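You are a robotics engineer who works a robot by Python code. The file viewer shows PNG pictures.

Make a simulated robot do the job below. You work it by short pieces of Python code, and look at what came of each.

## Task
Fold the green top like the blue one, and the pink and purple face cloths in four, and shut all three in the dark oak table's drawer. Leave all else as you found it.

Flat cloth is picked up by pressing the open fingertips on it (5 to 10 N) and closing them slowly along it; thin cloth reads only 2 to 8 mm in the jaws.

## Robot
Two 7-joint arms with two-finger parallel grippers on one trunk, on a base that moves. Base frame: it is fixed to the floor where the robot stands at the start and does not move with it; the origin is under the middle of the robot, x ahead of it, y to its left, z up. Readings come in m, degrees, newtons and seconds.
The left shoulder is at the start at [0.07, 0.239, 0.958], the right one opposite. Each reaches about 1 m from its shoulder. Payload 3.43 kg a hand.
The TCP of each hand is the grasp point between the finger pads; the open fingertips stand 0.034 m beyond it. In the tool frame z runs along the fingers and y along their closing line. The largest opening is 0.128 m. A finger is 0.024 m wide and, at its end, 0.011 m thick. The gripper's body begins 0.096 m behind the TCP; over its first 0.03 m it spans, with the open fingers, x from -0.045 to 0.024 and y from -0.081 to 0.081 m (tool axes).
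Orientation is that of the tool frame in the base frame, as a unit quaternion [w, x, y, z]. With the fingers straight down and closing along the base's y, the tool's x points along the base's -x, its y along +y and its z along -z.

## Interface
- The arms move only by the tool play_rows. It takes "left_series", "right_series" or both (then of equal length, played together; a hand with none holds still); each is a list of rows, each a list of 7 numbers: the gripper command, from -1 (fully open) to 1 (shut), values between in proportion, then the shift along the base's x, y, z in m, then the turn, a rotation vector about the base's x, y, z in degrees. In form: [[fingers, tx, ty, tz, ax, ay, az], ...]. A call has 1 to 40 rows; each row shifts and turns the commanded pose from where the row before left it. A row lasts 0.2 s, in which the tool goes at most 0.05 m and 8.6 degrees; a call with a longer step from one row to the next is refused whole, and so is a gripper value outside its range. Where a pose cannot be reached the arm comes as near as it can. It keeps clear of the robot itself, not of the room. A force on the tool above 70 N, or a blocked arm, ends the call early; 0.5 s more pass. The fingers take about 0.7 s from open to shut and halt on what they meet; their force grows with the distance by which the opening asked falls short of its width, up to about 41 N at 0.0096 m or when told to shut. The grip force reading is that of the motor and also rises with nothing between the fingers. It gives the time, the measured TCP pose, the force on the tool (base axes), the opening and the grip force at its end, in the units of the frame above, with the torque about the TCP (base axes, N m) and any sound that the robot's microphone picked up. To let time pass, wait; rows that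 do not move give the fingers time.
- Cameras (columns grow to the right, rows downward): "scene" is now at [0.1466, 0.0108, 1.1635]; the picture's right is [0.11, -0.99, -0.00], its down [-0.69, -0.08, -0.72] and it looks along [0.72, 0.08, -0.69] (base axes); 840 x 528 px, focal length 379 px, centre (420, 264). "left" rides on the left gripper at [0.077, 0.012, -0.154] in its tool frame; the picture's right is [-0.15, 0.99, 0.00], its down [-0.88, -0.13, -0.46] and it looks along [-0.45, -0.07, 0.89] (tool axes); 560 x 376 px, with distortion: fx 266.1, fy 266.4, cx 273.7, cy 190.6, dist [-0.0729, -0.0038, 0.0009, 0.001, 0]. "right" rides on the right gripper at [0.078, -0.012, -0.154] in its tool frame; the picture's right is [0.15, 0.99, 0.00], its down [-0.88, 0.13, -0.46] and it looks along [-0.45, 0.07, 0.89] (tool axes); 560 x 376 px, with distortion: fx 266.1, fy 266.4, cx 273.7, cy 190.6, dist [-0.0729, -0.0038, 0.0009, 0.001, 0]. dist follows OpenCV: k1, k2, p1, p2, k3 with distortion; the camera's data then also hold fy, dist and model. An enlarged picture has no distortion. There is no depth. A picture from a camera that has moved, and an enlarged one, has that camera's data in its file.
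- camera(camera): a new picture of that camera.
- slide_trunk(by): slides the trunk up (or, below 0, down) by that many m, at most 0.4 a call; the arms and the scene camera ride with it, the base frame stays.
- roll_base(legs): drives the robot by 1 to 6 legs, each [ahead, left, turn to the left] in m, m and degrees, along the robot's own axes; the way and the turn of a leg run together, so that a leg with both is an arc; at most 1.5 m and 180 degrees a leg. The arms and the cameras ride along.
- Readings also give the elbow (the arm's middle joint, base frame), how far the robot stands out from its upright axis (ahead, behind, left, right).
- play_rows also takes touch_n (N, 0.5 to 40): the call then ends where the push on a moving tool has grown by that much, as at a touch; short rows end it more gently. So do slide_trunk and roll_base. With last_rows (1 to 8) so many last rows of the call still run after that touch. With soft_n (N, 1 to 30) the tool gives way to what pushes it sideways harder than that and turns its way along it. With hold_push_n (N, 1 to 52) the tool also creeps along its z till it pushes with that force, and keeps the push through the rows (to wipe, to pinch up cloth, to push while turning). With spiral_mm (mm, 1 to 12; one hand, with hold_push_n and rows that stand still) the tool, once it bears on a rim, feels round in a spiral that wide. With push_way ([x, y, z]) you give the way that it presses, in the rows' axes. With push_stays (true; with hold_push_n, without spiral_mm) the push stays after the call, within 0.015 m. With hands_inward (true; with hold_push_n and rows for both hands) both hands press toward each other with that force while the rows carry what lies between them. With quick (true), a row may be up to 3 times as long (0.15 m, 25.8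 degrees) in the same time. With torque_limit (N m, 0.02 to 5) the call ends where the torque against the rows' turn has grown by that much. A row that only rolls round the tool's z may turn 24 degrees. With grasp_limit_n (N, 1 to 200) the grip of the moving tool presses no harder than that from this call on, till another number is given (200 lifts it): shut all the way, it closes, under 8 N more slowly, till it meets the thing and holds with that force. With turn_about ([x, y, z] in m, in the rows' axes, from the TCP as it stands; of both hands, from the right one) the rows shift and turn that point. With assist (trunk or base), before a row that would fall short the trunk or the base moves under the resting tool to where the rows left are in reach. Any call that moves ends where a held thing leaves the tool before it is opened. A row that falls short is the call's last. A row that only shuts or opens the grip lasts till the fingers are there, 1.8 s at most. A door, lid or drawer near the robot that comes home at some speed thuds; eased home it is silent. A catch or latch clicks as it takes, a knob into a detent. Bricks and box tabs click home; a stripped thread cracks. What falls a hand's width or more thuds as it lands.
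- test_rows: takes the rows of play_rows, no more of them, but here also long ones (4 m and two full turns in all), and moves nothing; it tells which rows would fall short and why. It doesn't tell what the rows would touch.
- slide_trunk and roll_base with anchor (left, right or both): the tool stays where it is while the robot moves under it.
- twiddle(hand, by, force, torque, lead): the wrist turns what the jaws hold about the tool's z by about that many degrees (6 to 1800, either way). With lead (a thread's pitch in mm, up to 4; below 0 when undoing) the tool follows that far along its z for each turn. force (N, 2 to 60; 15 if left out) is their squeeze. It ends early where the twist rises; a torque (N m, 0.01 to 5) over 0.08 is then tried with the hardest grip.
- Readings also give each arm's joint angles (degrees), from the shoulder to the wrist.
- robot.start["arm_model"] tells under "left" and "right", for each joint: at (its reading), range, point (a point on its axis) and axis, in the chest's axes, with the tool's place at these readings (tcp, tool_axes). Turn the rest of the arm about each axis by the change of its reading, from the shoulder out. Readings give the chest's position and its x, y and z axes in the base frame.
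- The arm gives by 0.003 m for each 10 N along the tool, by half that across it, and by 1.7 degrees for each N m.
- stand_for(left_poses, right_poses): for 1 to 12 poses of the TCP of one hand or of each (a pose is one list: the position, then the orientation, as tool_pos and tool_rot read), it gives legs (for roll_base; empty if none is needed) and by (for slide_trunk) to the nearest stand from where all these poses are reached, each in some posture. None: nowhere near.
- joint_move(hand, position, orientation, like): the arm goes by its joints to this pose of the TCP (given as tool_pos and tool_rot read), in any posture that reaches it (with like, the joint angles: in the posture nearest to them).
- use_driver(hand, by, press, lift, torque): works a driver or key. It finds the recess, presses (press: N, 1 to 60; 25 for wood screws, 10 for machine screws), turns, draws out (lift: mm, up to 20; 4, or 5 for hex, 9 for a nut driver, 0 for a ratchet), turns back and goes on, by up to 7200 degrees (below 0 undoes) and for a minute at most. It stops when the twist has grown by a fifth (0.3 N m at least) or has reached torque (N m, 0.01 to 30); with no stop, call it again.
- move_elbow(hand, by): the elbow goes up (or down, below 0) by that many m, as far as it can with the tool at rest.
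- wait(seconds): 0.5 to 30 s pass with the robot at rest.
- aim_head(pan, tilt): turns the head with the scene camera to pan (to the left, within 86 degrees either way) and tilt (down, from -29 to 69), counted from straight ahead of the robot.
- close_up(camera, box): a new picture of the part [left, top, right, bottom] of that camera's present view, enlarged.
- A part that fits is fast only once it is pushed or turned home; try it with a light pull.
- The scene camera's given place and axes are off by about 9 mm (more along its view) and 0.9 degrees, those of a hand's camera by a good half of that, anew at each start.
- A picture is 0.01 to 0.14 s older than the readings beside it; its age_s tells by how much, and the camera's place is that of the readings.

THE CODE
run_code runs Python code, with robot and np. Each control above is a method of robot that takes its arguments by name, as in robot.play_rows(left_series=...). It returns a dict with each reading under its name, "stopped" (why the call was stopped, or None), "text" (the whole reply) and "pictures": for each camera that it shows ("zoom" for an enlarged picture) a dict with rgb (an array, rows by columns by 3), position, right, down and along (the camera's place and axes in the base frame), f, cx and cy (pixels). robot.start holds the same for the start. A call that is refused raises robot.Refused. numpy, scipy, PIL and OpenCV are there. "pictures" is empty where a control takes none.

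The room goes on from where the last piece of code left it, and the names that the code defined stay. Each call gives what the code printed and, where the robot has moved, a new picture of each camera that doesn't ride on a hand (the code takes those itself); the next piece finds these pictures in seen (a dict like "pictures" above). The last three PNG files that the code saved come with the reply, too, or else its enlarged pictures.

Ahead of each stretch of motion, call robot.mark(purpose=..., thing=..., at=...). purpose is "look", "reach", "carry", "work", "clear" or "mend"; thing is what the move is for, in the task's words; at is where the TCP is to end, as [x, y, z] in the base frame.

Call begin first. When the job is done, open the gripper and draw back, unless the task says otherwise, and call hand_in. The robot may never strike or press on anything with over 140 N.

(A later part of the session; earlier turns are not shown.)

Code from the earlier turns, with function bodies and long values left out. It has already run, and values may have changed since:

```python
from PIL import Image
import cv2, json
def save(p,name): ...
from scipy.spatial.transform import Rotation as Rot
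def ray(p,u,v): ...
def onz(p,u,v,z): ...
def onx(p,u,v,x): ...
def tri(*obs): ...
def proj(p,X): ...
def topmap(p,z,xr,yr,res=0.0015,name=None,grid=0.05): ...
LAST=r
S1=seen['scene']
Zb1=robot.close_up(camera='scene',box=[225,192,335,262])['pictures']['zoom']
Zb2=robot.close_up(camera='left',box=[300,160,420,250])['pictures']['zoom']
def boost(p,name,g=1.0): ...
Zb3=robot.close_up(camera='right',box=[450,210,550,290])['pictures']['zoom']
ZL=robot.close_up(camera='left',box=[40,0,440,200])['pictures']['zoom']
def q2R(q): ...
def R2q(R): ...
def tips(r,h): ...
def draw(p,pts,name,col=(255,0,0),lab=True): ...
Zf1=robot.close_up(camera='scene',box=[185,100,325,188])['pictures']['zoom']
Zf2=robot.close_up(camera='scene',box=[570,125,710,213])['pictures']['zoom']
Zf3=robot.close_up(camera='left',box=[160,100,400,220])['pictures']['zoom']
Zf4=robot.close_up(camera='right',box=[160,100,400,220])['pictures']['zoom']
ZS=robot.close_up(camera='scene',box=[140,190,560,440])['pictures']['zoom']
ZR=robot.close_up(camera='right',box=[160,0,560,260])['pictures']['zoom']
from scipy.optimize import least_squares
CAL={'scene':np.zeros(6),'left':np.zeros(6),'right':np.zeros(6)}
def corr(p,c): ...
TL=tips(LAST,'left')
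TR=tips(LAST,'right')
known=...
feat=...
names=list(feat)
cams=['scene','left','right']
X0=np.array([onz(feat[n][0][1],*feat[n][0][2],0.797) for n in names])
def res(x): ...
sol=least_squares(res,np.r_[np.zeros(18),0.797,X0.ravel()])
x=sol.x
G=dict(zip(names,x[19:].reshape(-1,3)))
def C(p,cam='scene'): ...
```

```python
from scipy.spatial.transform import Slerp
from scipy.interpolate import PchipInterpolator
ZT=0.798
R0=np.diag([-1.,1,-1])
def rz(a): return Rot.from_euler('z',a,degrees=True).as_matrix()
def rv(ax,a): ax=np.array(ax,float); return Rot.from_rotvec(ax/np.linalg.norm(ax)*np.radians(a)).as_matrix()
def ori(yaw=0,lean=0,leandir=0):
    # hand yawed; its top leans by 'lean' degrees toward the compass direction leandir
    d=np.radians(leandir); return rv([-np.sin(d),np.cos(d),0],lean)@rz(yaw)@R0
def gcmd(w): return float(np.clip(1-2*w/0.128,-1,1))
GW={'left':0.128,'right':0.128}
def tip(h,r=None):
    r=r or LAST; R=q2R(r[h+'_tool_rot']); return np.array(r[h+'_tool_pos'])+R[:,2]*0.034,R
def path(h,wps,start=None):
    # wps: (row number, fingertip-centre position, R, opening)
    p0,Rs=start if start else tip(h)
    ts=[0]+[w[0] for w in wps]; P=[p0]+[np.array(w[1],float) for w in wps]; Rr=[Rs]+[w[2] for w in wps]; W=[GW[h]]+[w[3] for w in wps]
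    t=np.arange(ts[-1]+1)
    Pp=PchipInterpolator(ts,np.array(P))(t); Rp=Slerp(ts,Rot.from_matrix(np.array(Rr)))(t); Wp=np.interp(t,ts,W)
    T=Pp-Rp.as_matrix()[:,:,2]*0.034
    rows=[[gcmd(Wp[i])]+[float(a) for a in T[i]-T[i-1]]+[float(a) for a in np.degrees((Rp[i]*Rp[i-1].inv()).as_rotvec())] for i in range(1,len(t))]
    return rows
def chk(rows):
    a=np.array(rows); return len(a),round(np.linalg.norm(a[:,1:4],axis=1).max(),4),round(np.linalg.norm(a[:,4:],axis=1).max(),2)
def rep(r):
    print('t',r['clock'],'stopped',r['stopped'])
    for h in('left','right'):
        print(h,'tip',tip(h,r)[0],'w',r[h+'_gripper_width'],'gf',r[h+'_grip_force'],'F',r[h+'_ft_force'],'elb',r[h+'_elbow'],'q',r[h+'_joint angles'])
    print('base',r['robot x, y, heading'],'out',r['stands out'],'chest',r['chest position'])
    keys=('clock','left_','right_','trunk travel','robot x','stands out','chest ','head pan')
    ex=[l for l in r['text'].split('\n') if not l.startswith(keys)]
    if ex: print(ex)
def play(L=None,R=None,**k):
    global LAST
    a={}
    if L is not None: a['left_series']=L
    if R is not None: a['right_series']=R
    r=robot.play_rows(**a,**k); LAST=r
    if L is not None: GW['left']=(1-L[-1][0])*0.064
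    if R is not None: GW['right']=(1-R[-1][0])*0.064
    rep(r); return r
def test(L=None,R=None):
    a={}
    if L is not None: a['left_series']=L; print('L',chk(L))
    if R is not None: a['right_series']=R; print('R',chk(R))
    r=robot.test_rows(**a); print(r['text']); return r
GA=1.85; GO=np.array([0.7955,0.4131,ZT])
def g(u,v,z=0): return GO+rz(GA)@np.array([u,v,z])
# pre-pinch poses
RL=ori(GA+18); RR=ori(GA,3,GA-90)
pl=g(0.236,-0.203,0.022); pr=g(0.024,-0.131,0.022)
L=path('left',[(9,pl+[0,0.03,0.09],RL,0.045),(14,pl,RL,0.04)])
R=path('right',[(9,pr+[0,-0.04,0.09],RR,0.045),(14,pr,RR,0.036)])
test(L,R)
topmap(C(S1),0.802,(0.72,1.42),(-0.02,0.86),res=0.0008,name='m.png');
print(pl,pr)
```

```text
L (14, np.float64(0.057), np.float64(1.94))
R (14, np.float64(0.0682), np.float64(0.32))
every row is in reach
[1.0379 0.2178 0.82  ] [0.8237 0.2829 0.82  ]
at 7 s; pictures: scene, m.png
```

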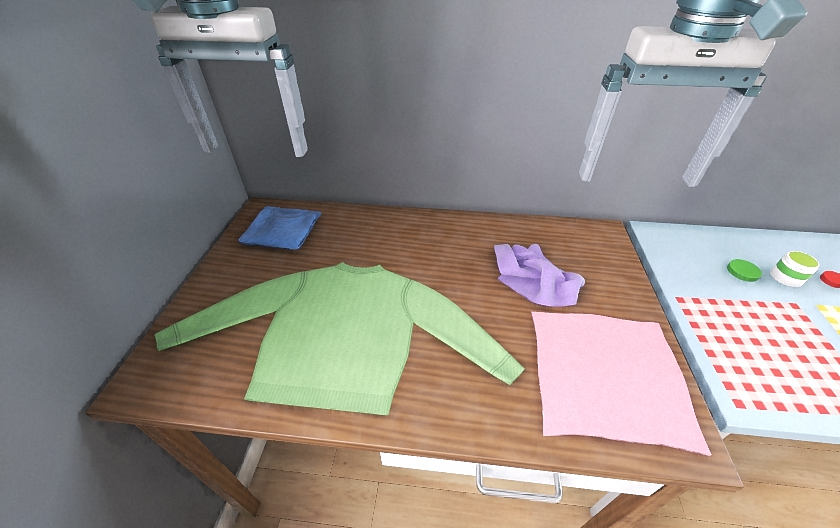

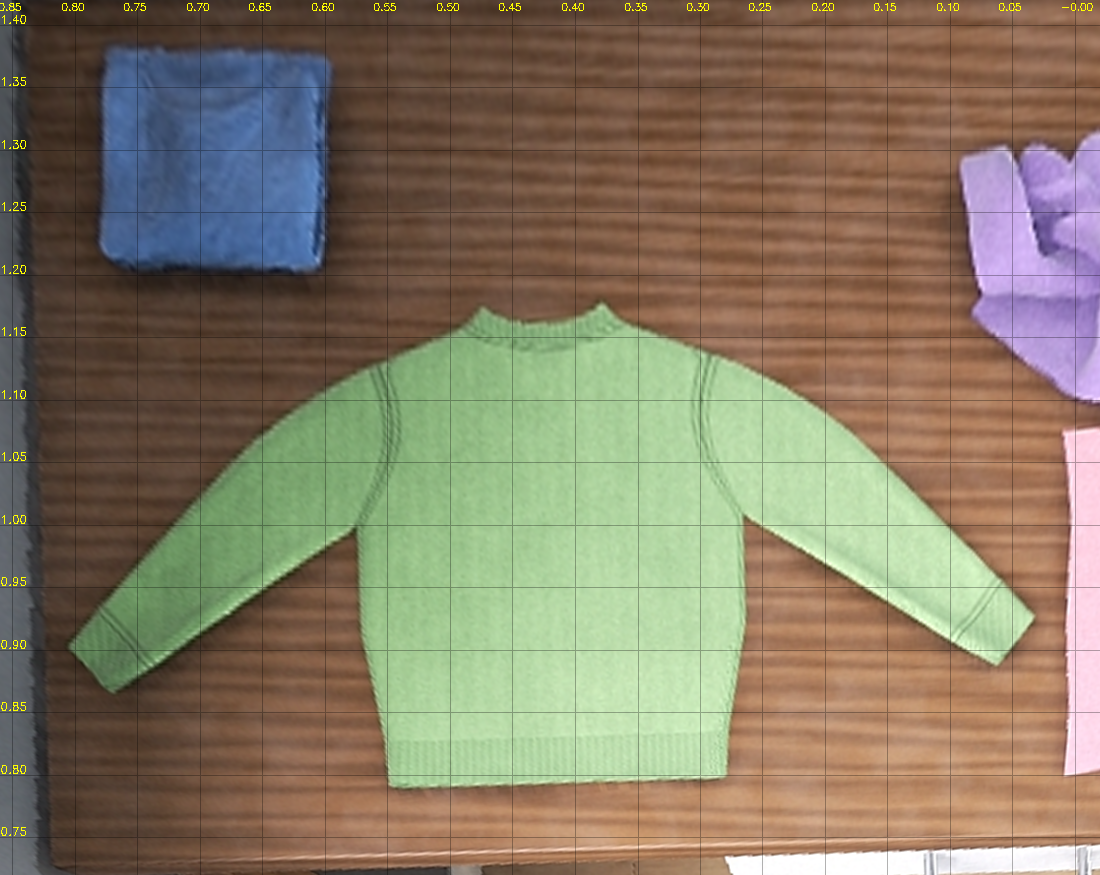

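```python
robot.mark(purpose='reach',thing='green top',at=list(pl+[0,0,0.034]))
L=path('left',[(12,pl+[0,0.02,0.08],RL,0.042),(17,pl,RL,0.04)])
R=path('right',[(12,pr+[0,-0.03,0.08],RR,0.04),(17,pr,RR,0.036)])
print(chk(L),chk(R))
r=play(L,R)
def hand(h,box=None):
    p=robot.camera(camera=h)['pictures'][h] if box is None else robot.close_up(camera=h,box=box)['pictures']['zoom']
    return C(p,h)
PL=hand('left');PR=hand('right')
def ground(h):
    t=tips(LAST,h).copy(); t[:,2]=ZT+0.003; return t
draw(PL,ground('left'),'l.png',lab=False); draw(PR,ground('right'),'r.png',lab=False)
```

```text
(17, np.float64(0.0451), np.float64(1.45)) (17, np.float64(0.0537), np.float64(0.24))
Traceback (most recent call last):
  File "code14", line 6, in <module>
    r=play(L,R)
  File "code13", line 39, in play
    r=robot.play_rows(**a,**k); LAST=r
Refused: row 1 steps farther than a row can; nothing moved
at 7 s; pictures: scene
```

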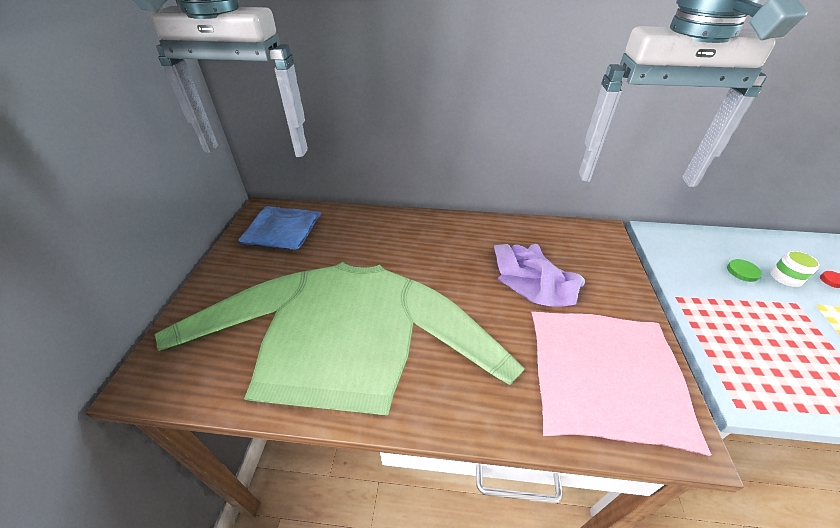

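```python
robot.mark(purpose='reach',thing='green top',at=list(pl+[0,0,0.034]))
L=path('left',[(14,pl+[0,0.02,0.08],RL,0.042),(19,pl,RL,0.04)])
R=path('right',[(14,pr+[0,-0.03,0.08],RR,0.04),(19,pr,RR,0.036)])
print(chk(L),chk(R))
r=play(L,R)
def hand(h,box=None):
    p=robot.camera(camera=h)['pictures'][h] if box is None else robot.close_up(camera=h,box=box)['pictures']['zoom']
    return C(p,h)
PL=hand('left');PR=hand('right')
def ground(h):
    t=tips(LAST,h).copy(); t[:,2]=ZT+0.003; return t
draw(PL,ground('left'),'l.png',lab=False); draw(PR,ground('right'),'r.png',lab=False)
```

```text
(19, np.float64(0.0379), np.float64(1.25)) (19, np.float64(0.0455), np.float64(0.21))
t 12.3 stopped None
left tip [1.0388 0.2181 0.8193] w 0.0418 gf 0.0 F [1.1, 0.7, 0.4] elb [0.837, 0.459, 1.224] q [86.8, 8.9, -113.5, 68.7, -84.2, 66.5, -103.3]
right tip [0.8242 0.2833 0.82  ] w 0.037 gf 0.0 F [-0.1, -0.1, 0.0] elb [0.858, -0.044, 1.215] q [85.5, 2.4, -111.7, 100.5, -99.7, 66.5, -78.8]
base [0.3494, 0.1625, 2.5] out [0.74, 0.3, 0.36, 0.31] chest [0.3584, 0.1631, 1.2605]
["left joints allow a turn about the tool's z of: [60.0, -280.0]", "right joints allow a turn about the tool's z of: [270.0, -90.0]"]
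at 12 s; pictures: scene, l.png, r.png
```

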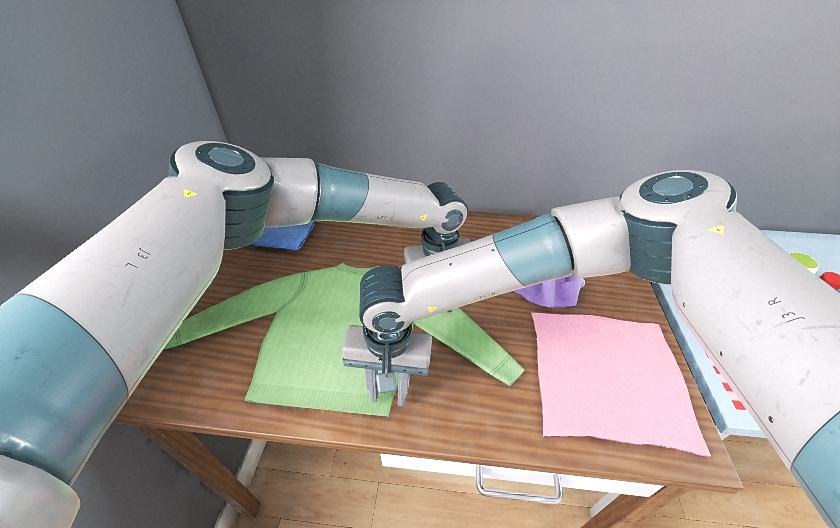

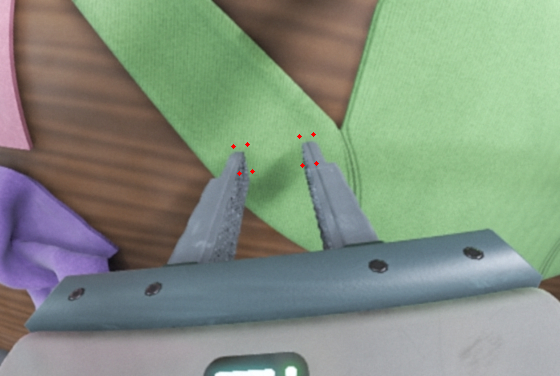

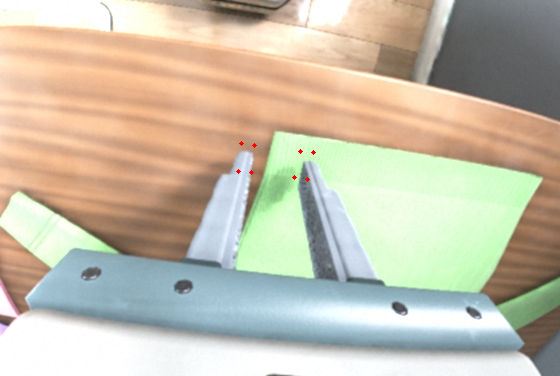

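```python
def pinch_rows(h,keep,n=7,pre=6,drop=0.012,end=3,wend=0.005):
    # keep: +1 keeps the finger on tool +y still, -1 the other, 0 closes evenly
    p,R=tip(h); w=GW[h]; y=R[:,1].copy(); y[2]=0
    rows=[]
    for i in range(pre): rows.append([gcmd(w),0,0,-drop/2 if i<2 else 0,0,0,0])
    for i in range(1,n+1):
        s=y*keep*(w-wend)/2/n
        rows.append([gcmd(w*(1-i/n)),float(s[0]),float(s[1]),0,0,0,0])
    rows+=[[1,0,0,0,0,0,0]]*end
    return rows
robot.mark(purpose='reach',thing='green top',at=list(g(0.236,-0.185,0.034)))
r=play(pinch_rows('left',1),pinch_rows('right',1),hold_push_n=6)
PL=hand('left',[170,80,390,230]);PR=hand('right',[170,80,390,230]); save(PL,'l.png'); save(PR,'r.png')
```

```text
t 15.7 stopped None
left tip [1.033  0.2336 0.8024] w 0.0033 gf 36.6 F [0.1, -2.1, 5.0] elb [0.834, 0.472, 1.215] q [85.6, 10.8, -114.1, 70.1, -85.7, 64.9, -103.1]
right tip [0.8239 0.2986 0.8021] w 0.0031 gf 41.0 F [-0.2, -1.8, 5.9] elb [0.855, -0.029, 1.2] q [83.5, 0.3, -112.2, 97.1, -100.8, 65.8, -79.5]
base [0.3494, 0.1625, 2.4] out [0.74, 0.3, 0.38, 0.31] chest [0.3572, 0.1625, 1.2606]
["left joints allow a turn about the tool's z of: [60.0, -280.0]", "right joints allow a turn about the tool's z of: [280.0, -90.0]"]
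at 16 s; pictures: scene, l.png, r.png
```

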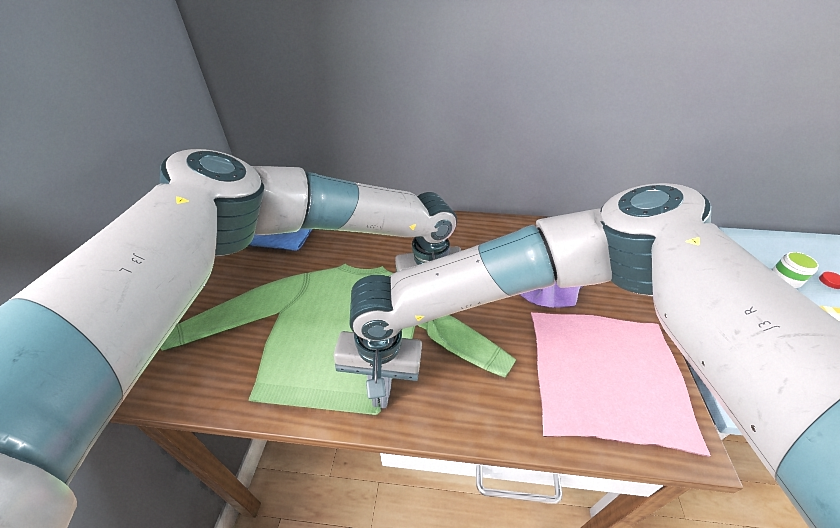

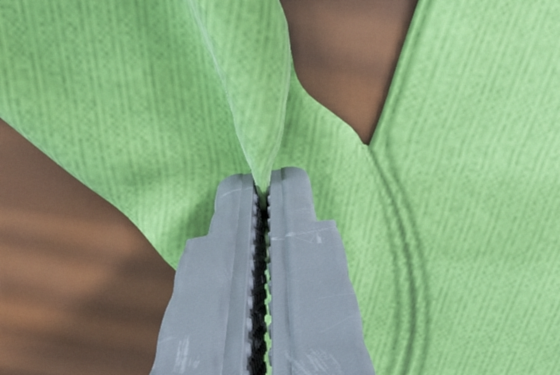

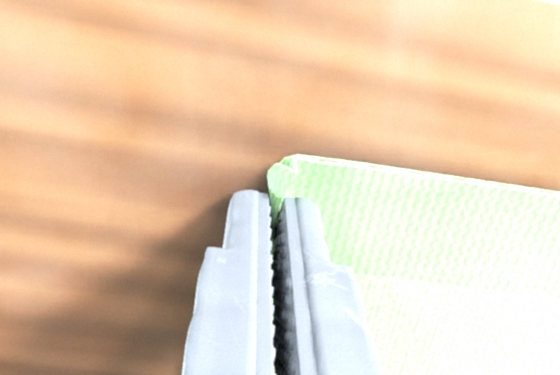

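```python
ZT=0.801; GO[2]=ZT
def scene(box=None):
    p=robot.camera(camera='scene')['pictures']['scene'] if box is None else robot.close_up(camera='scene',box=box)['pictures']['zoom']
    return C(p)
S=scene([140,220,560,440]); topmap(S,0.803,(0.72,1.25),(-0.02,0.86),res=0.0008,name='m.png')
PL=hand('left'); PR=hand('right'); save(PL,'l.png'); save(PR,'r.png')
def ginv(P): return rz(-GA)@(np.array(P)-GO)
print(ginv(tip('left')[0]),ginv(tip('right')[0]))
```

```text
[ 0.2316 -0.1871  0.0014] [ 0.0247 -0.1154  0.0011]
at 16 s; pictures: m.png, l.png, r.png
```

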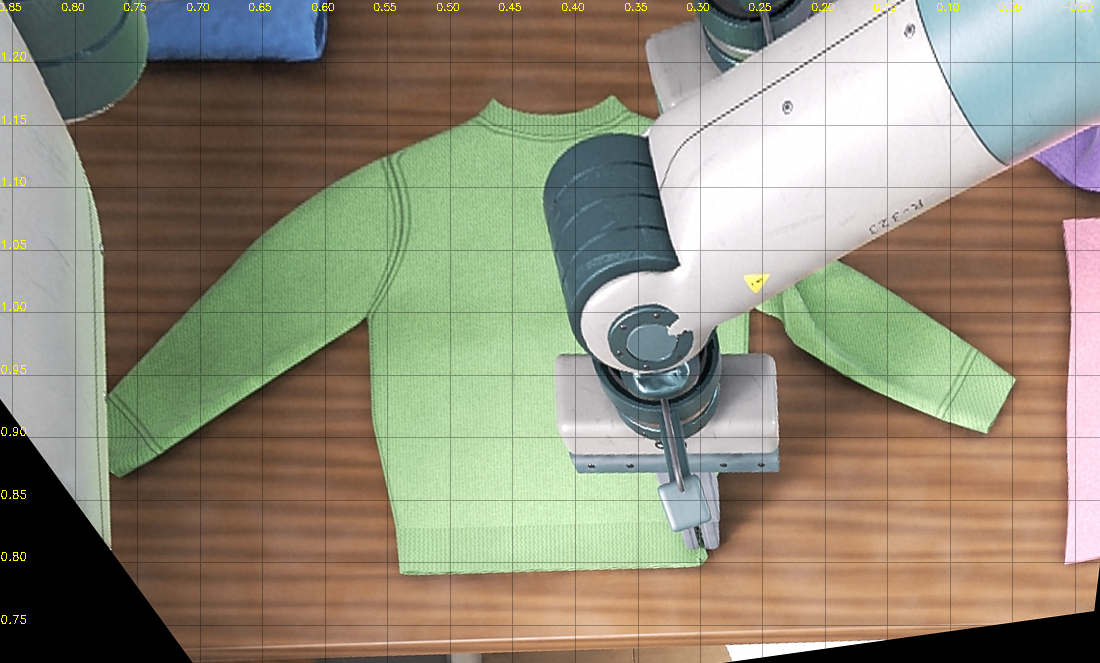

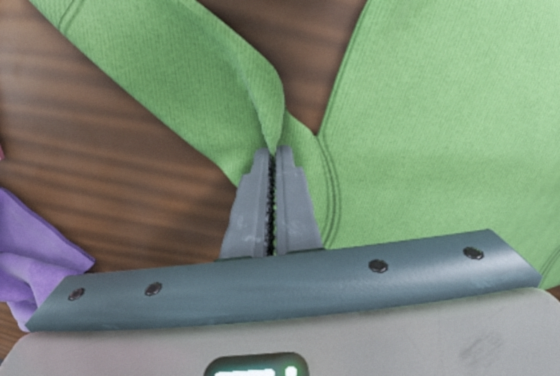

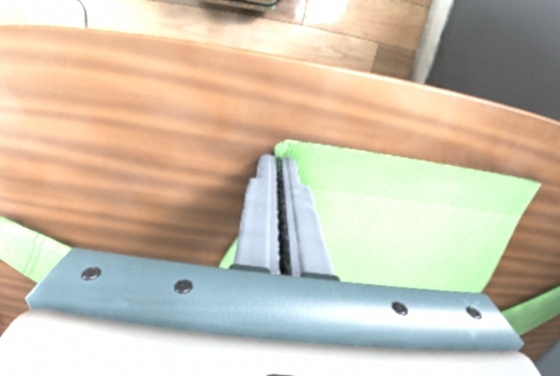

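```python
GO=np.array([0.7955,0.405,ZT]); GA=1.75
robot.mark(purpose='work',thing='green top',at=list(g(0.232,-0.0,0.045)))
Lw=[(4,g(0.232,-0.158,0.040),ori(GA+11,4,GA+90),0),(8,g(0.232,-0.10,0.068),ori(GA,10,GA+90),0),(12,g(0.232,-0.045,0.052),ori(GA-11,18,GA+90),0),(16,g(0.232,-0.014,0.018),ori(GA-18,24,GA+90),0)]
Rw=[(4,g(0.025,-0.104,0.014),ori(GA,8,GA+90),0),(8,g(0.025,-0.094,0.023),ori(GA,19,GA+90),0),(12,g(0.025,-0.080,0.023),ori(GA,30,GA+90),0),(16,g(0.025,-0.068,0.015),ori(GA,40,GA+90),0)]
L=path('left',Lw);R=path('right',Rw)
t=test(L,R)
if 'every row is in reach' in t['text']:
    r=play(L,R)
    PL=hand('left'); PR=hand('right',[150,60,430,250]); save(PL,'l.png'); save(PR,'r.png')
```

```text
L (16, np.float64(0.0189), np.float64(3.4))
R (16, np.float64(0.0055), np.float64(2.8))
right hand would fall short: row 13, 14, 15, 16 (row 13: joint 2 at its end (1 is at the shoulder); short by 0.004 m and 2.0 degrees; no clear posture reaches the last pose from here; it does with the base 0.071 m ahead and 0.071 to the left; it does with the tool turned by [15.0, 0.0, 0.0] degrees about the base axes; with assist the robot looks for a place from which the rows are in reach)
at 16 s; pictures: scene
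```

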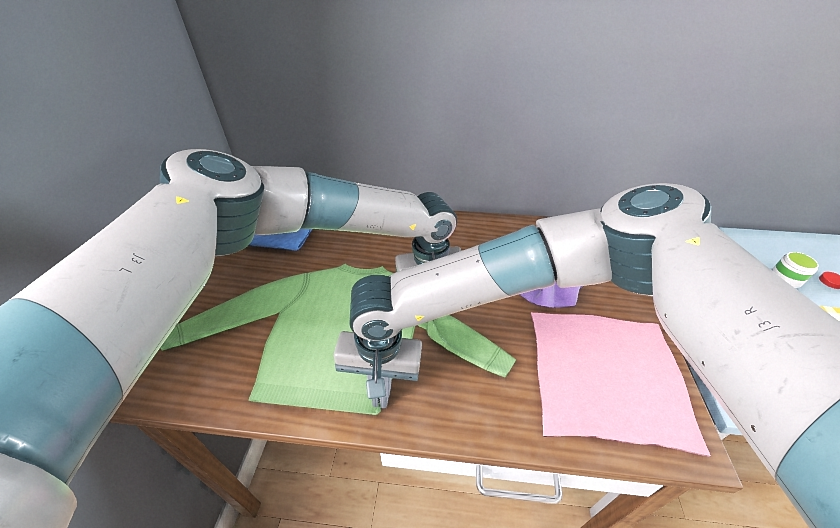

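```python
Rw=[(4,g(0.025,-0.104,0.014),ori(GA,5,GA+90),0),(8,g(0.025,-0.094,0.023),ori(GA,13,GA+90),0),(12,g(0.025,-0.080,0.022),ori(GA,21,GA+90),0),(16,g(0.025,-0.067,0.013),ori(GA,28,GA+90),0)]
L=path('left',Lw);R=path('right',Rw)
t=test(L,R)
if 'every row is in reach' in t['text']:
    r=play(L,R)
    PL=hand('left'); PR=hand('right',[150,60,430,250]); save(PL,'l.png'); save(PR,'r.png')
```

```text
L (16, np.float64(0.0189), np.float64(3.4))
R (16, np.float64(0.0055), np.float64(2.05))
every row is in reach
t 19.9 stopped None
left tip [1.0274 0.4001 0.8163] w 0.0033 gf 36.4 F [0.1, 0.6, -0.3] elb [0.744, 0.667, 1.183] q [78.5, 39.6, -100.9, 76.3, -72.3, 56.9, -170.1]
right tip [0.8228 0.3389 0.8127] w 0.0031 gf 40.3 F [-0.2, -1.1, -0.7] elb [0.79, 0.138, 1.152] q [75.3, -23.2, -107.2, 62.7, -97.4, 101.3, -90.1]
base [0.3494, 0.1625, 2.5] out [0.74, 0.3, 0.57, 0.32] chest [0.3579, 0.1655, 1.2583]
["left joints allow a turn about the tool's z of: [0.0, -360.0]", "right joints allow a turn about the tool's z of: [260.0, -80.0]"]
at 20 s; pictures: scene, l.png, r.png
```

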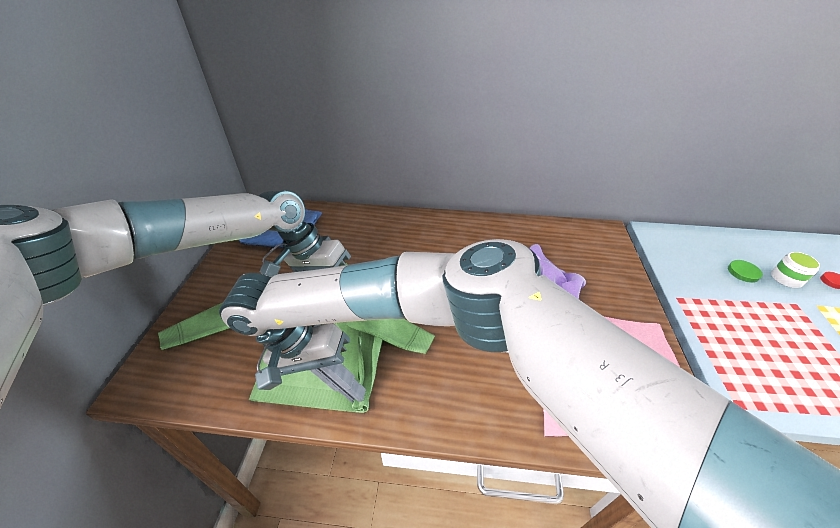

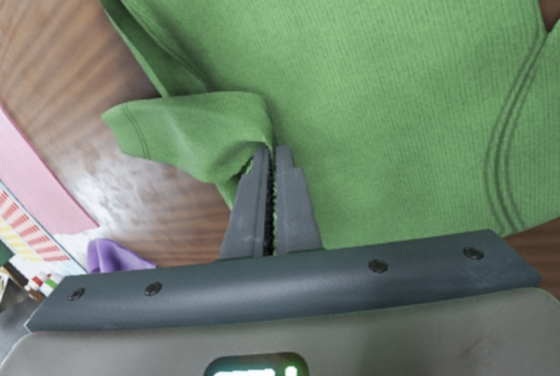

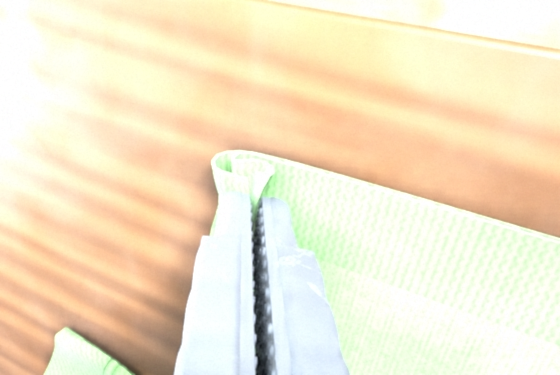

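```python
S=scene([300,300,460,430]); save(S,'s.png')
PR=hand('right',[225,110,345,190]); 
a=np.asarray(PR['rgb']).astype(float)/255; Image.fromarray((a**4*255).astype(np.uint8)).save('r.png')
S=scene([140,220,560,440]); topmap(S,0.805,(0.72,1.25),(0.1,0.86),res=0.0008,name='m.png');
```

```text
at 20 s; pictures: s.png, r.png, m.png
```

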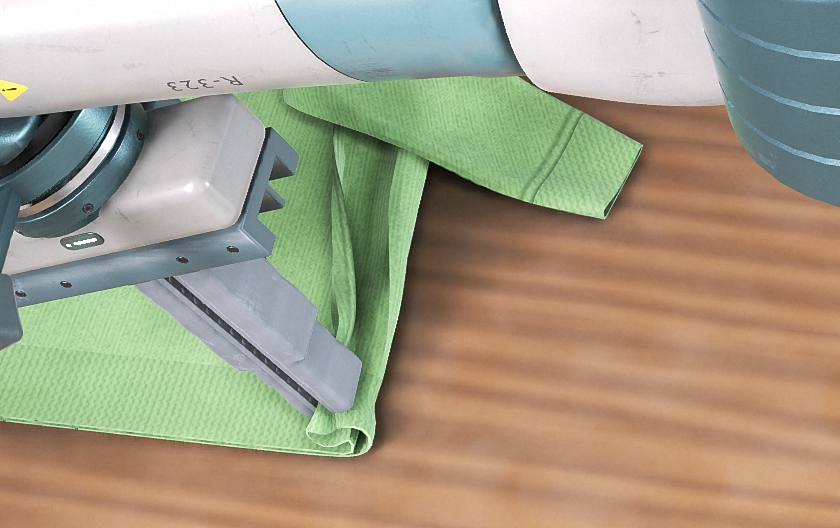

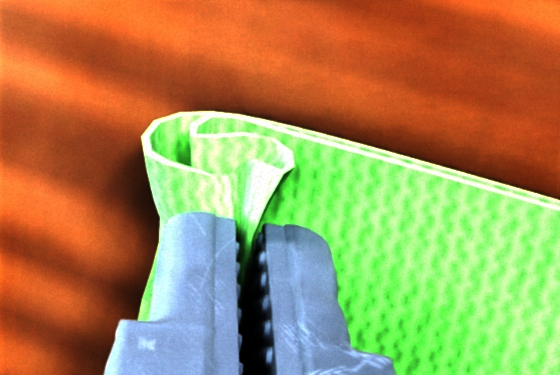

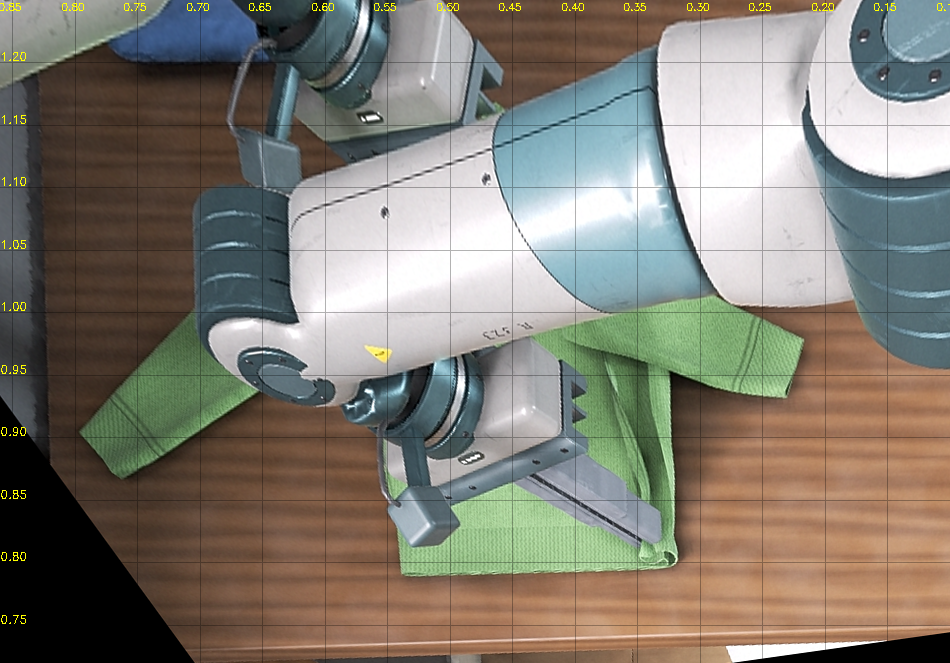

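```python
robot.mark(purpose='reach',thing='green top',at=[0.958,0.236,0.857])
RC=ori(-15,2,-105)
pc=np.array([0.9585,0.234,ZT+0.022])
Rw=[(1,g(0.025,-0.062,0.013),ori(GA,28,GA+90),0.0),(4,g(0.025,-0.048,0.02),ori(GA,28,GA+90),0.022),(7,g(0.03,-0.04,0.055),ori(GA,20,GA+90),0.03),(13,pc+[-0.03,0.015,0.04],ori(-10,3,90),0.038),(17,pc,RC,0.038)]
R=path('right',Rw); t=test(None,R)
if 'every row is in reach' in t['text']:
    r=play(None,R)
    S=scene([300,300,460,430]); save(S,'s.png')
    PR=hand('right'); draw(PR,ground('right'),'r.png',lab=False)
```

```text
R (17, np.float64(0.0366), np.float64(3.44))
right hand would fall short: row 2, 3, 4 (row 2: the arm would meet the robot's body; short by 0.005 m and 0.0 degrees; another posture of the arm reaches the last pose; with assist the robot looks for a place from which the rows are in reach)
at 20 s; pictures: scene
```

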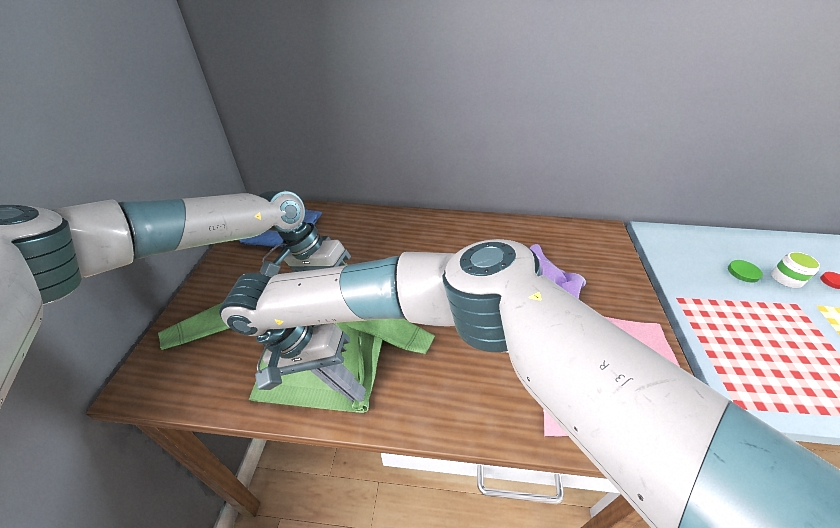

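```python
Rw=[(1,g(0.025,-0.062,0.013),ori(GA,26,GA+90),0.0),(4,g(0.025,-0.048,0.02),ori(GA,20,GA+90),0.022),(7,g(0.03,-0.04,0.055),ori(GA,13,GA+90),0.03),(13,pc+[-0.03,0.015,0.04],ori(-10,2,90),0.038),(17,pc,RC,0.038)]
R=path('right',Rw); t=test(None,R)
if 'every row is in reach' in t['text']:
    r=play(None,R)
    S=scene([300,300,460,430]); save(S,'s.png')
    PR=hand('right'); draw(PR,ground('right'),'r.png',lab=False)
```

```text
R (17, np.float64(0.0361), np.float64(2.68))
every row is in reach
t 23.8 stopped None
left tip [1.0276 0.3997 0.817 ] w 0.0033 gf 36.1 F [0.3, 1.1, -0.7] elb [0.744, 0.667, 1.183] q [78.6, 39.7, -100.9, 76.3, -72.2, 57.0, -170.1]
right tip [0.9588 0.2333 0.8232] w 0.0383 gf 0.1 F [-0.2, 0.5, 0.3] elb [0.849, -0.093, 1.157] q [76.6, 9.2, -95.6, 82.9, -102.8, 78.9, -87.1]
base [0.3494, 0.1625, 2.4] out [0.74, 0.3, 0.57, 0.34] chest [0.3585, 0.164, 1.2584]
["right joints allow a turn about the tool's z of: [280.0, -80.0]"]
at 24 s; pictures: scene, s.png, r.png
```

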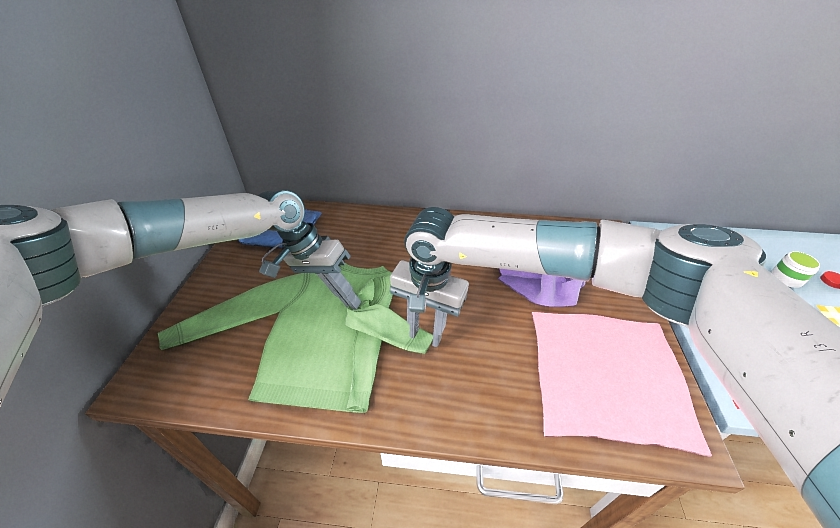

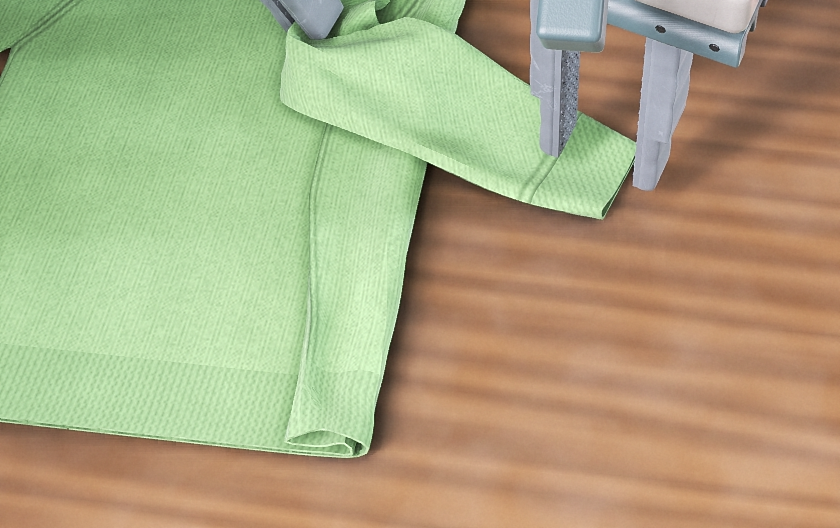

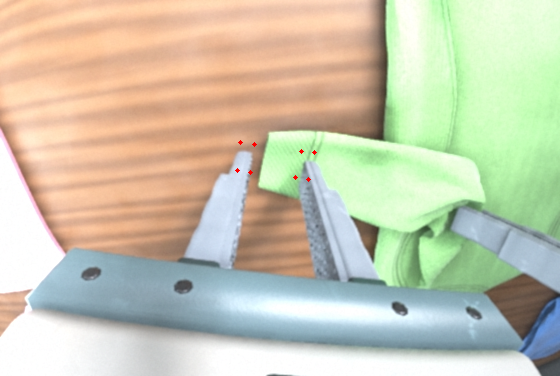

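```python
def pinch_rows(h,keep,n=7,pre=5,drop=0.014,end=2,wend=0.004,lead=1):
    p,R=tip(h); w=GW[h]; y=R[:,1].copy(); y[2]=0; y/=np.linalg.norm(y)
    N=pre+n+lead+end; rows=np.zeros((N,7)); rows[:,0]=gcmd(w)
    rows[:2,3]=-drop/2
    rows[pre:pre+n,1:3]=(y*keep*(w-wend)/2/n)[:2]
    for i in range(1,n+1): rows[pre+lead+i-1,0]=gcmd(w*(1-i/n))
    rows[pre+lead+n:,0]=1
    return rows.tolist()
robot.mark(purpose='reach',thing='green top',at=[0.963,0.25,0.835])
r=play(None,pinch_rows('right',1),hold_push_n=6)
PR=hand('right',[170,80,390,230]); save(PR,'r.png')
S=scene([320,250,480,380]); save(S,'s.png')
print(ginv(tip('right')[0]),ginv(tip('left')[0]))
```

```text
t 27.2 stopped None
left tip [1.0276 0.3994 0.817 ] w 0.0033 gf 36.2 F [0.1, 0.7, -0.4] elb [0.744, 0.667, 1.183] q [78.5, 39.6, -100.8, 76.2, -72.2, 57.0, -170.2]
right tip [0.9624 0.2498 0.8021] w 0.0026 gf 37.6 F [-0.4, -1.4, 5.5] elb [0.846, -0.074, 1.144] q [74.9, 6.6, -96.1, 78.5, -103.6, 77.2, -88.8]
base [0.3494, 0.1625, 2.4] out [0.74, 0.3, 0.57, 0.33] chest [0.3576, 0.1639, 1.2584]
["right joints allow a turn about the tool's z of: [290.0, -80.0]"]
[ 0.1621 -0.1603  0.0011] [ 0.2318 -0.0127  0.016 ]
at 27 s; pictures: scene, r.png, s.png
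```

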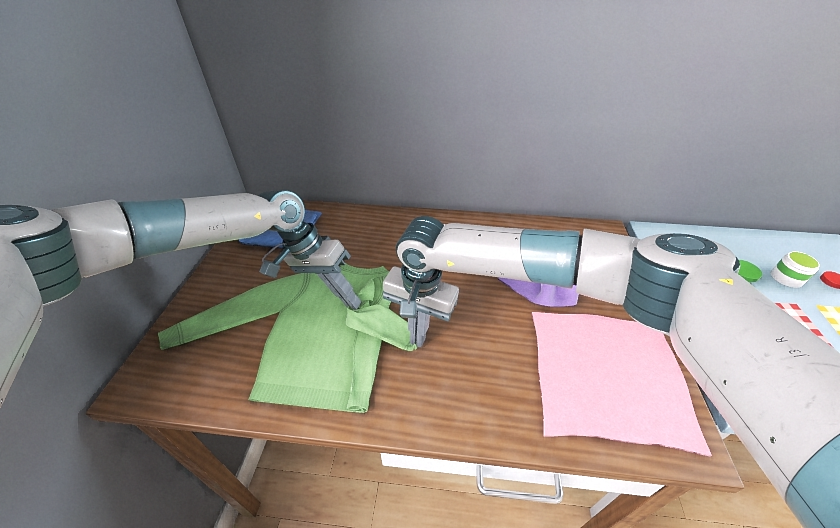

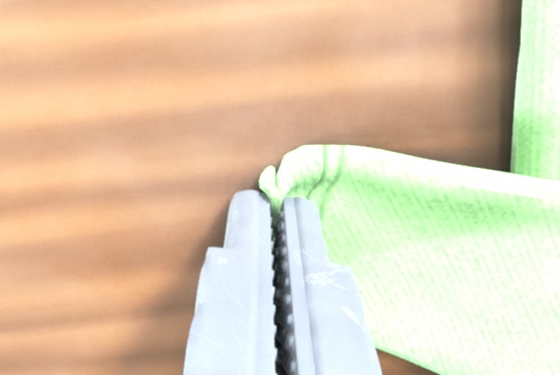

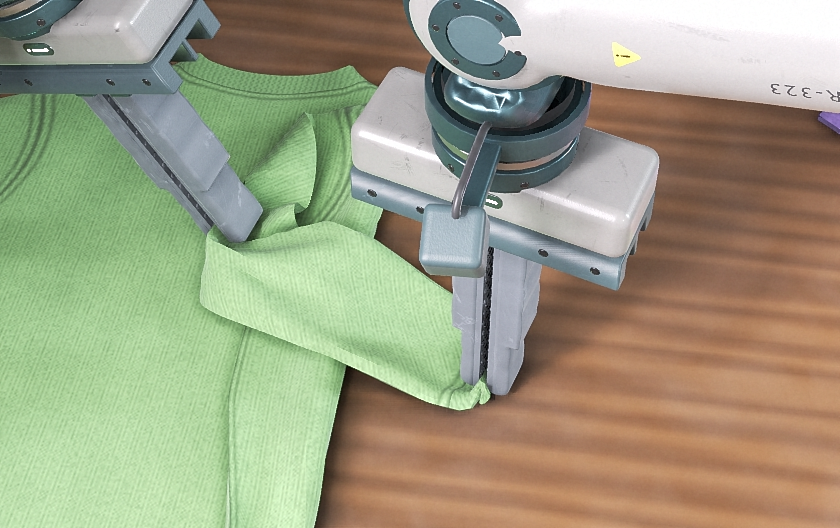

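```python
robot.mark(purpose='work',thing='green top',at=list(g(0.075,-0.052,0.045)))
def arc(a,rad,z): return g(0.232+rad*np.cos(np.radians(a)),-0.0127+rad*np.sin(np.radians(a)),z)
Rw=[(4,arc(240,0.155,0.04),ori(-22,6,242),0),(9,arc(215,0.153,0.052),ori(-50,14,217),0),(12,arc(197,0.156,0.04),ori(-68,20,199),0),(15,arc(194,0.162,0.016),ori(-73,24,196),0)]
R=path('right',Rw); t=test(None,R)
if 'every row is in reach' in t['text']:
    r=play(None,R)
    S=scene([280,250,460,430]); save(S,'s.png')
    PR=hand('right'); save(PR,'r.png');PL=hand('left'); save(PL,'l.png')
```

```text
R (15, np.float64(0.0207), np.float64(6.32))
every row is in reach
t 30.7 stopped None
left tip [1.0277 0.3996 0.8169] w 0.0033 gf 36.3 F [0.5, 0.7, -0.3] elb [0.744, 0.667, 1.183] q [78.6, 39.6, -100.9, 76.2, -72.2, 57.0, -170.1]
right tip [0.8714 0.3561 0.8153] w 0.0024 gf 37.0 F [0.7, 0.7, 0.1] elb [0.822, -0.008, 1.091] q [67.3, -2.4, -97.1, 98.7, -137.4, 87.7, -0.8]
base [0.3494, 0.1625, 2.5] out [0.74, 0.3, 0.57, 0.3] chest [0.3578, 0.1648, 1.2584]
["right joints allow a turn about the tool's z of: [200.0, -200.0]"]
at 31 s; pictures: scene, s.png, r.png, l.png
```

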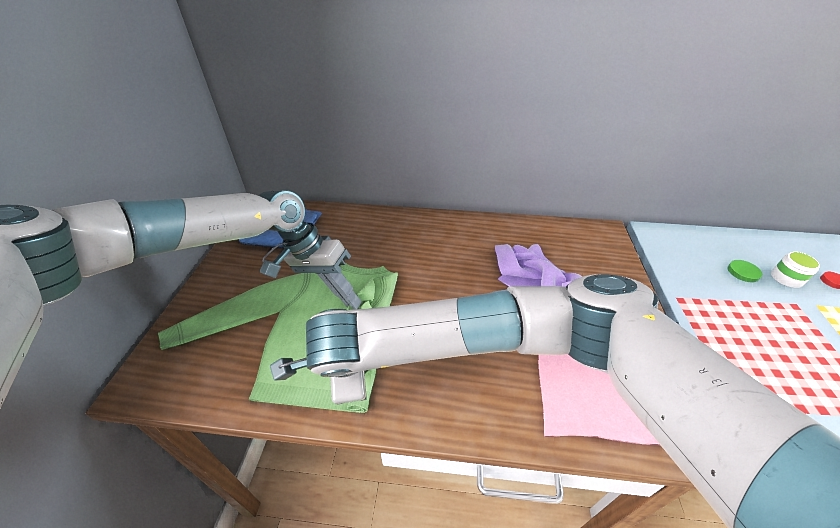

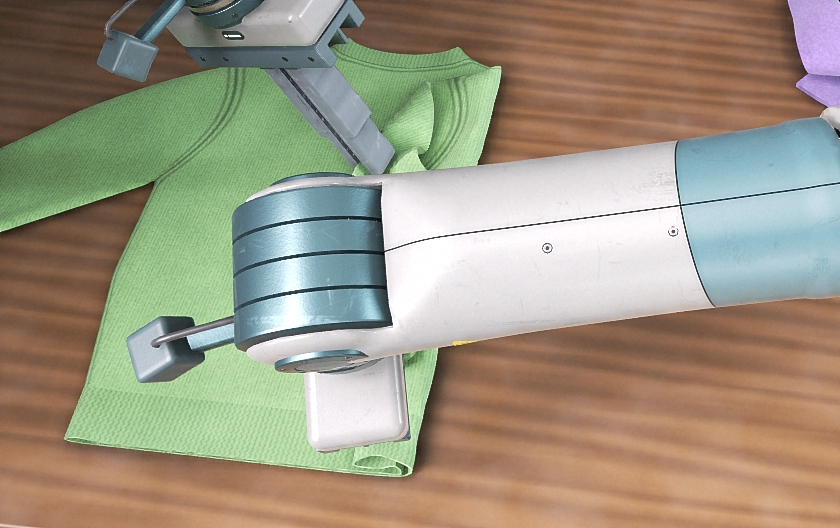

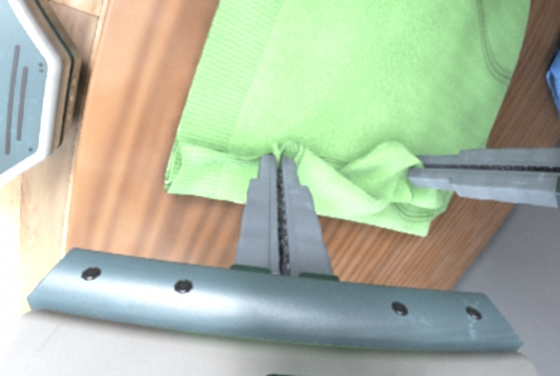

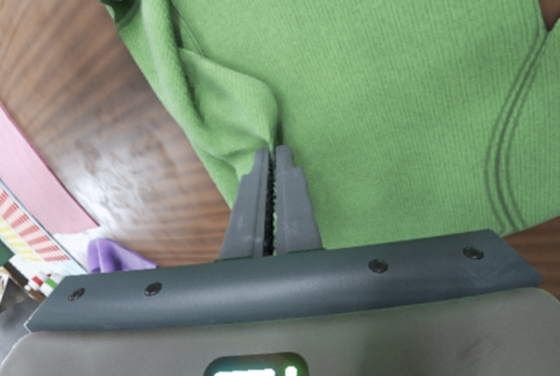

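```python
robot.mark(purpose='clear',thing='green top',at=[0.95,0.45,0.96])
pL,RL_=tip('left'); pR,RR_=tip('right')
Lw=[(3,pL+[0,0.002,0.002],RL_,0.022),(7,pL-RL_[:,2]*0.06,ori(GA-12,20,GA+90),0.03),(17,[1.06,0.40,0.93],ori(GA-5,0,0),0.04)]
Rw=[(4,pR,RR_,0.0),(8,arc(192,0.184,0.015),ori(-73,26,194),0.0),(11,arc(192,0.194,0.018),ori(-73,26,194),0.022),(17,arc(194,0.225,0.11),ori(-50,12,194),0.036)]
L=path('left',Lw);R=path('right',Rw); t=test(L,R)
if 'every row is in reach' in t['text']:
    r=play(L,R)
    PR=hand('right'); save(PR,'r.png');PL=hand('left'); save(PL,'l.png')
```

```text
L (17, np.float64(0.0187), np.float64(2.12))
R (17, np.float64(0.0247), np.float64(4.48))
every row is in reach
t 35.2 stopped None
left tip [1.06   0.3995 0.9302] w 0.0387 gf 0.1 F [0.7, 1.5, 0.9] elb [0.794, 0.599, 1.286] q [95.7, 28.8, -109.5, 76.6, -81.3, 74.6, -139.8]
right tip [0.8112 0.3378 0.9108] w 0.037 gf 0.0 F [0.4, 0.3, -0.3] elb [0.845, -0.002, 1.164] q [77.3, -3.0, -90.8, 106.3, -114.2, 94.9, -19.5]
base [0.3494, 0.1626, 2.5] out [0.77, 0.3, 0.5, 0.3] chest [0.3582, 0.1642, 1.2582]
["left joints allow a turn about the tool's z of: [30.0, -320.0]", "right joints allow a turn about the tool's z of: [200.0, -160.0]"]
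at 35 s; pictures: scene, r.png, l.png
```

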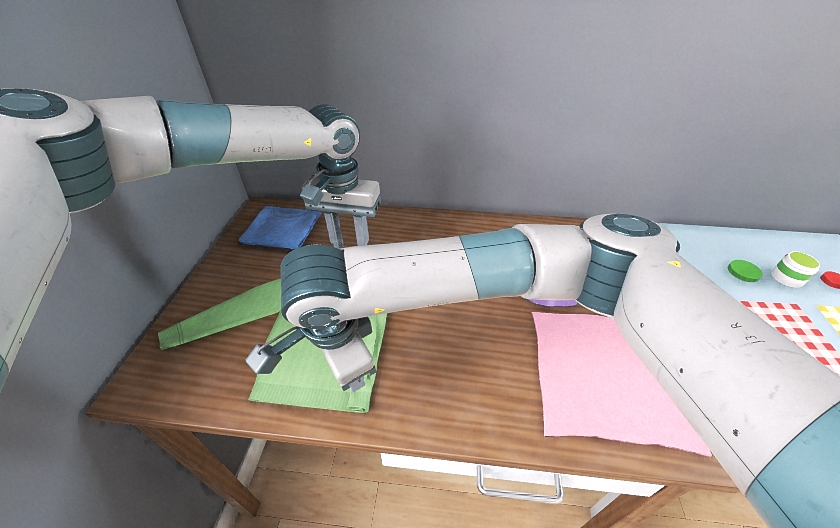

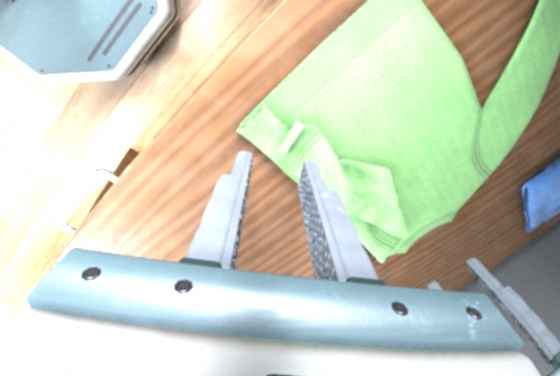

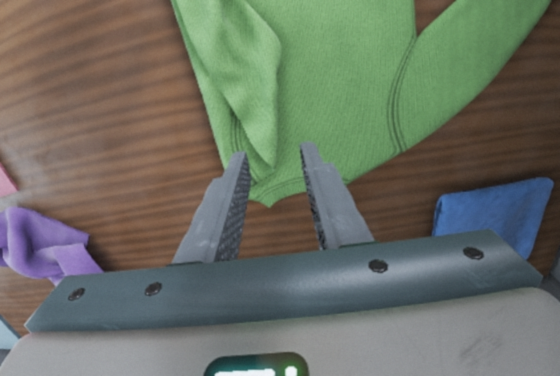

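```python
for z in(0.2,0.3): print(z,[onz(PR,*uv,z)[:2] for uv in[(125,79),(40,80),(0,50),(170,15),(10,5)]])
PL3=hand('left',[130,0,470,228]); save(PL3,'l.png')
PR3=hand('right',[200,40,520,270]); a=np.asarray(PR3['rgb']).astype(float)/255; Image.fromarray((a**2.5*255).astype(np.uint8)).save('r.png')
def pose(p,R): return [float(a) for a in np.array(p)-R[:,2]*0.034]+[float(a) for a in R2q(R)]
s=robot.stand_for(left_poses=[pose(g(0.236,0.203),ori(5)),pose(g(0.232,0.015,0.015),ori(30,24,-90))],right_poses=[pose(g(0.024,0.131),ori(GA,3,90)),pose(g(0.024,0.067,0.013),ori(GA,30,-90))])
print(s['text'])
```

```text
0.2 [array([0.6342, 0.0507]), array([ 0.4543, -0.1264]), array([ 0.3159, -0.1311]), array([0.6167, 0.2792]), array([ 0.2743, -0.0042])]
0.3 [array([0.6434, 0.0879]), array([ 0.4838, -0.0691]), array([ 0.3611, -0.0733]), array([0.6278, 0.2905]), array([0.3241, 0.0393])]
legs: [[0.15, 0.15, 0.0]]
by: 0.0
at 35 s; pictures: scene, l.png, r.png
```

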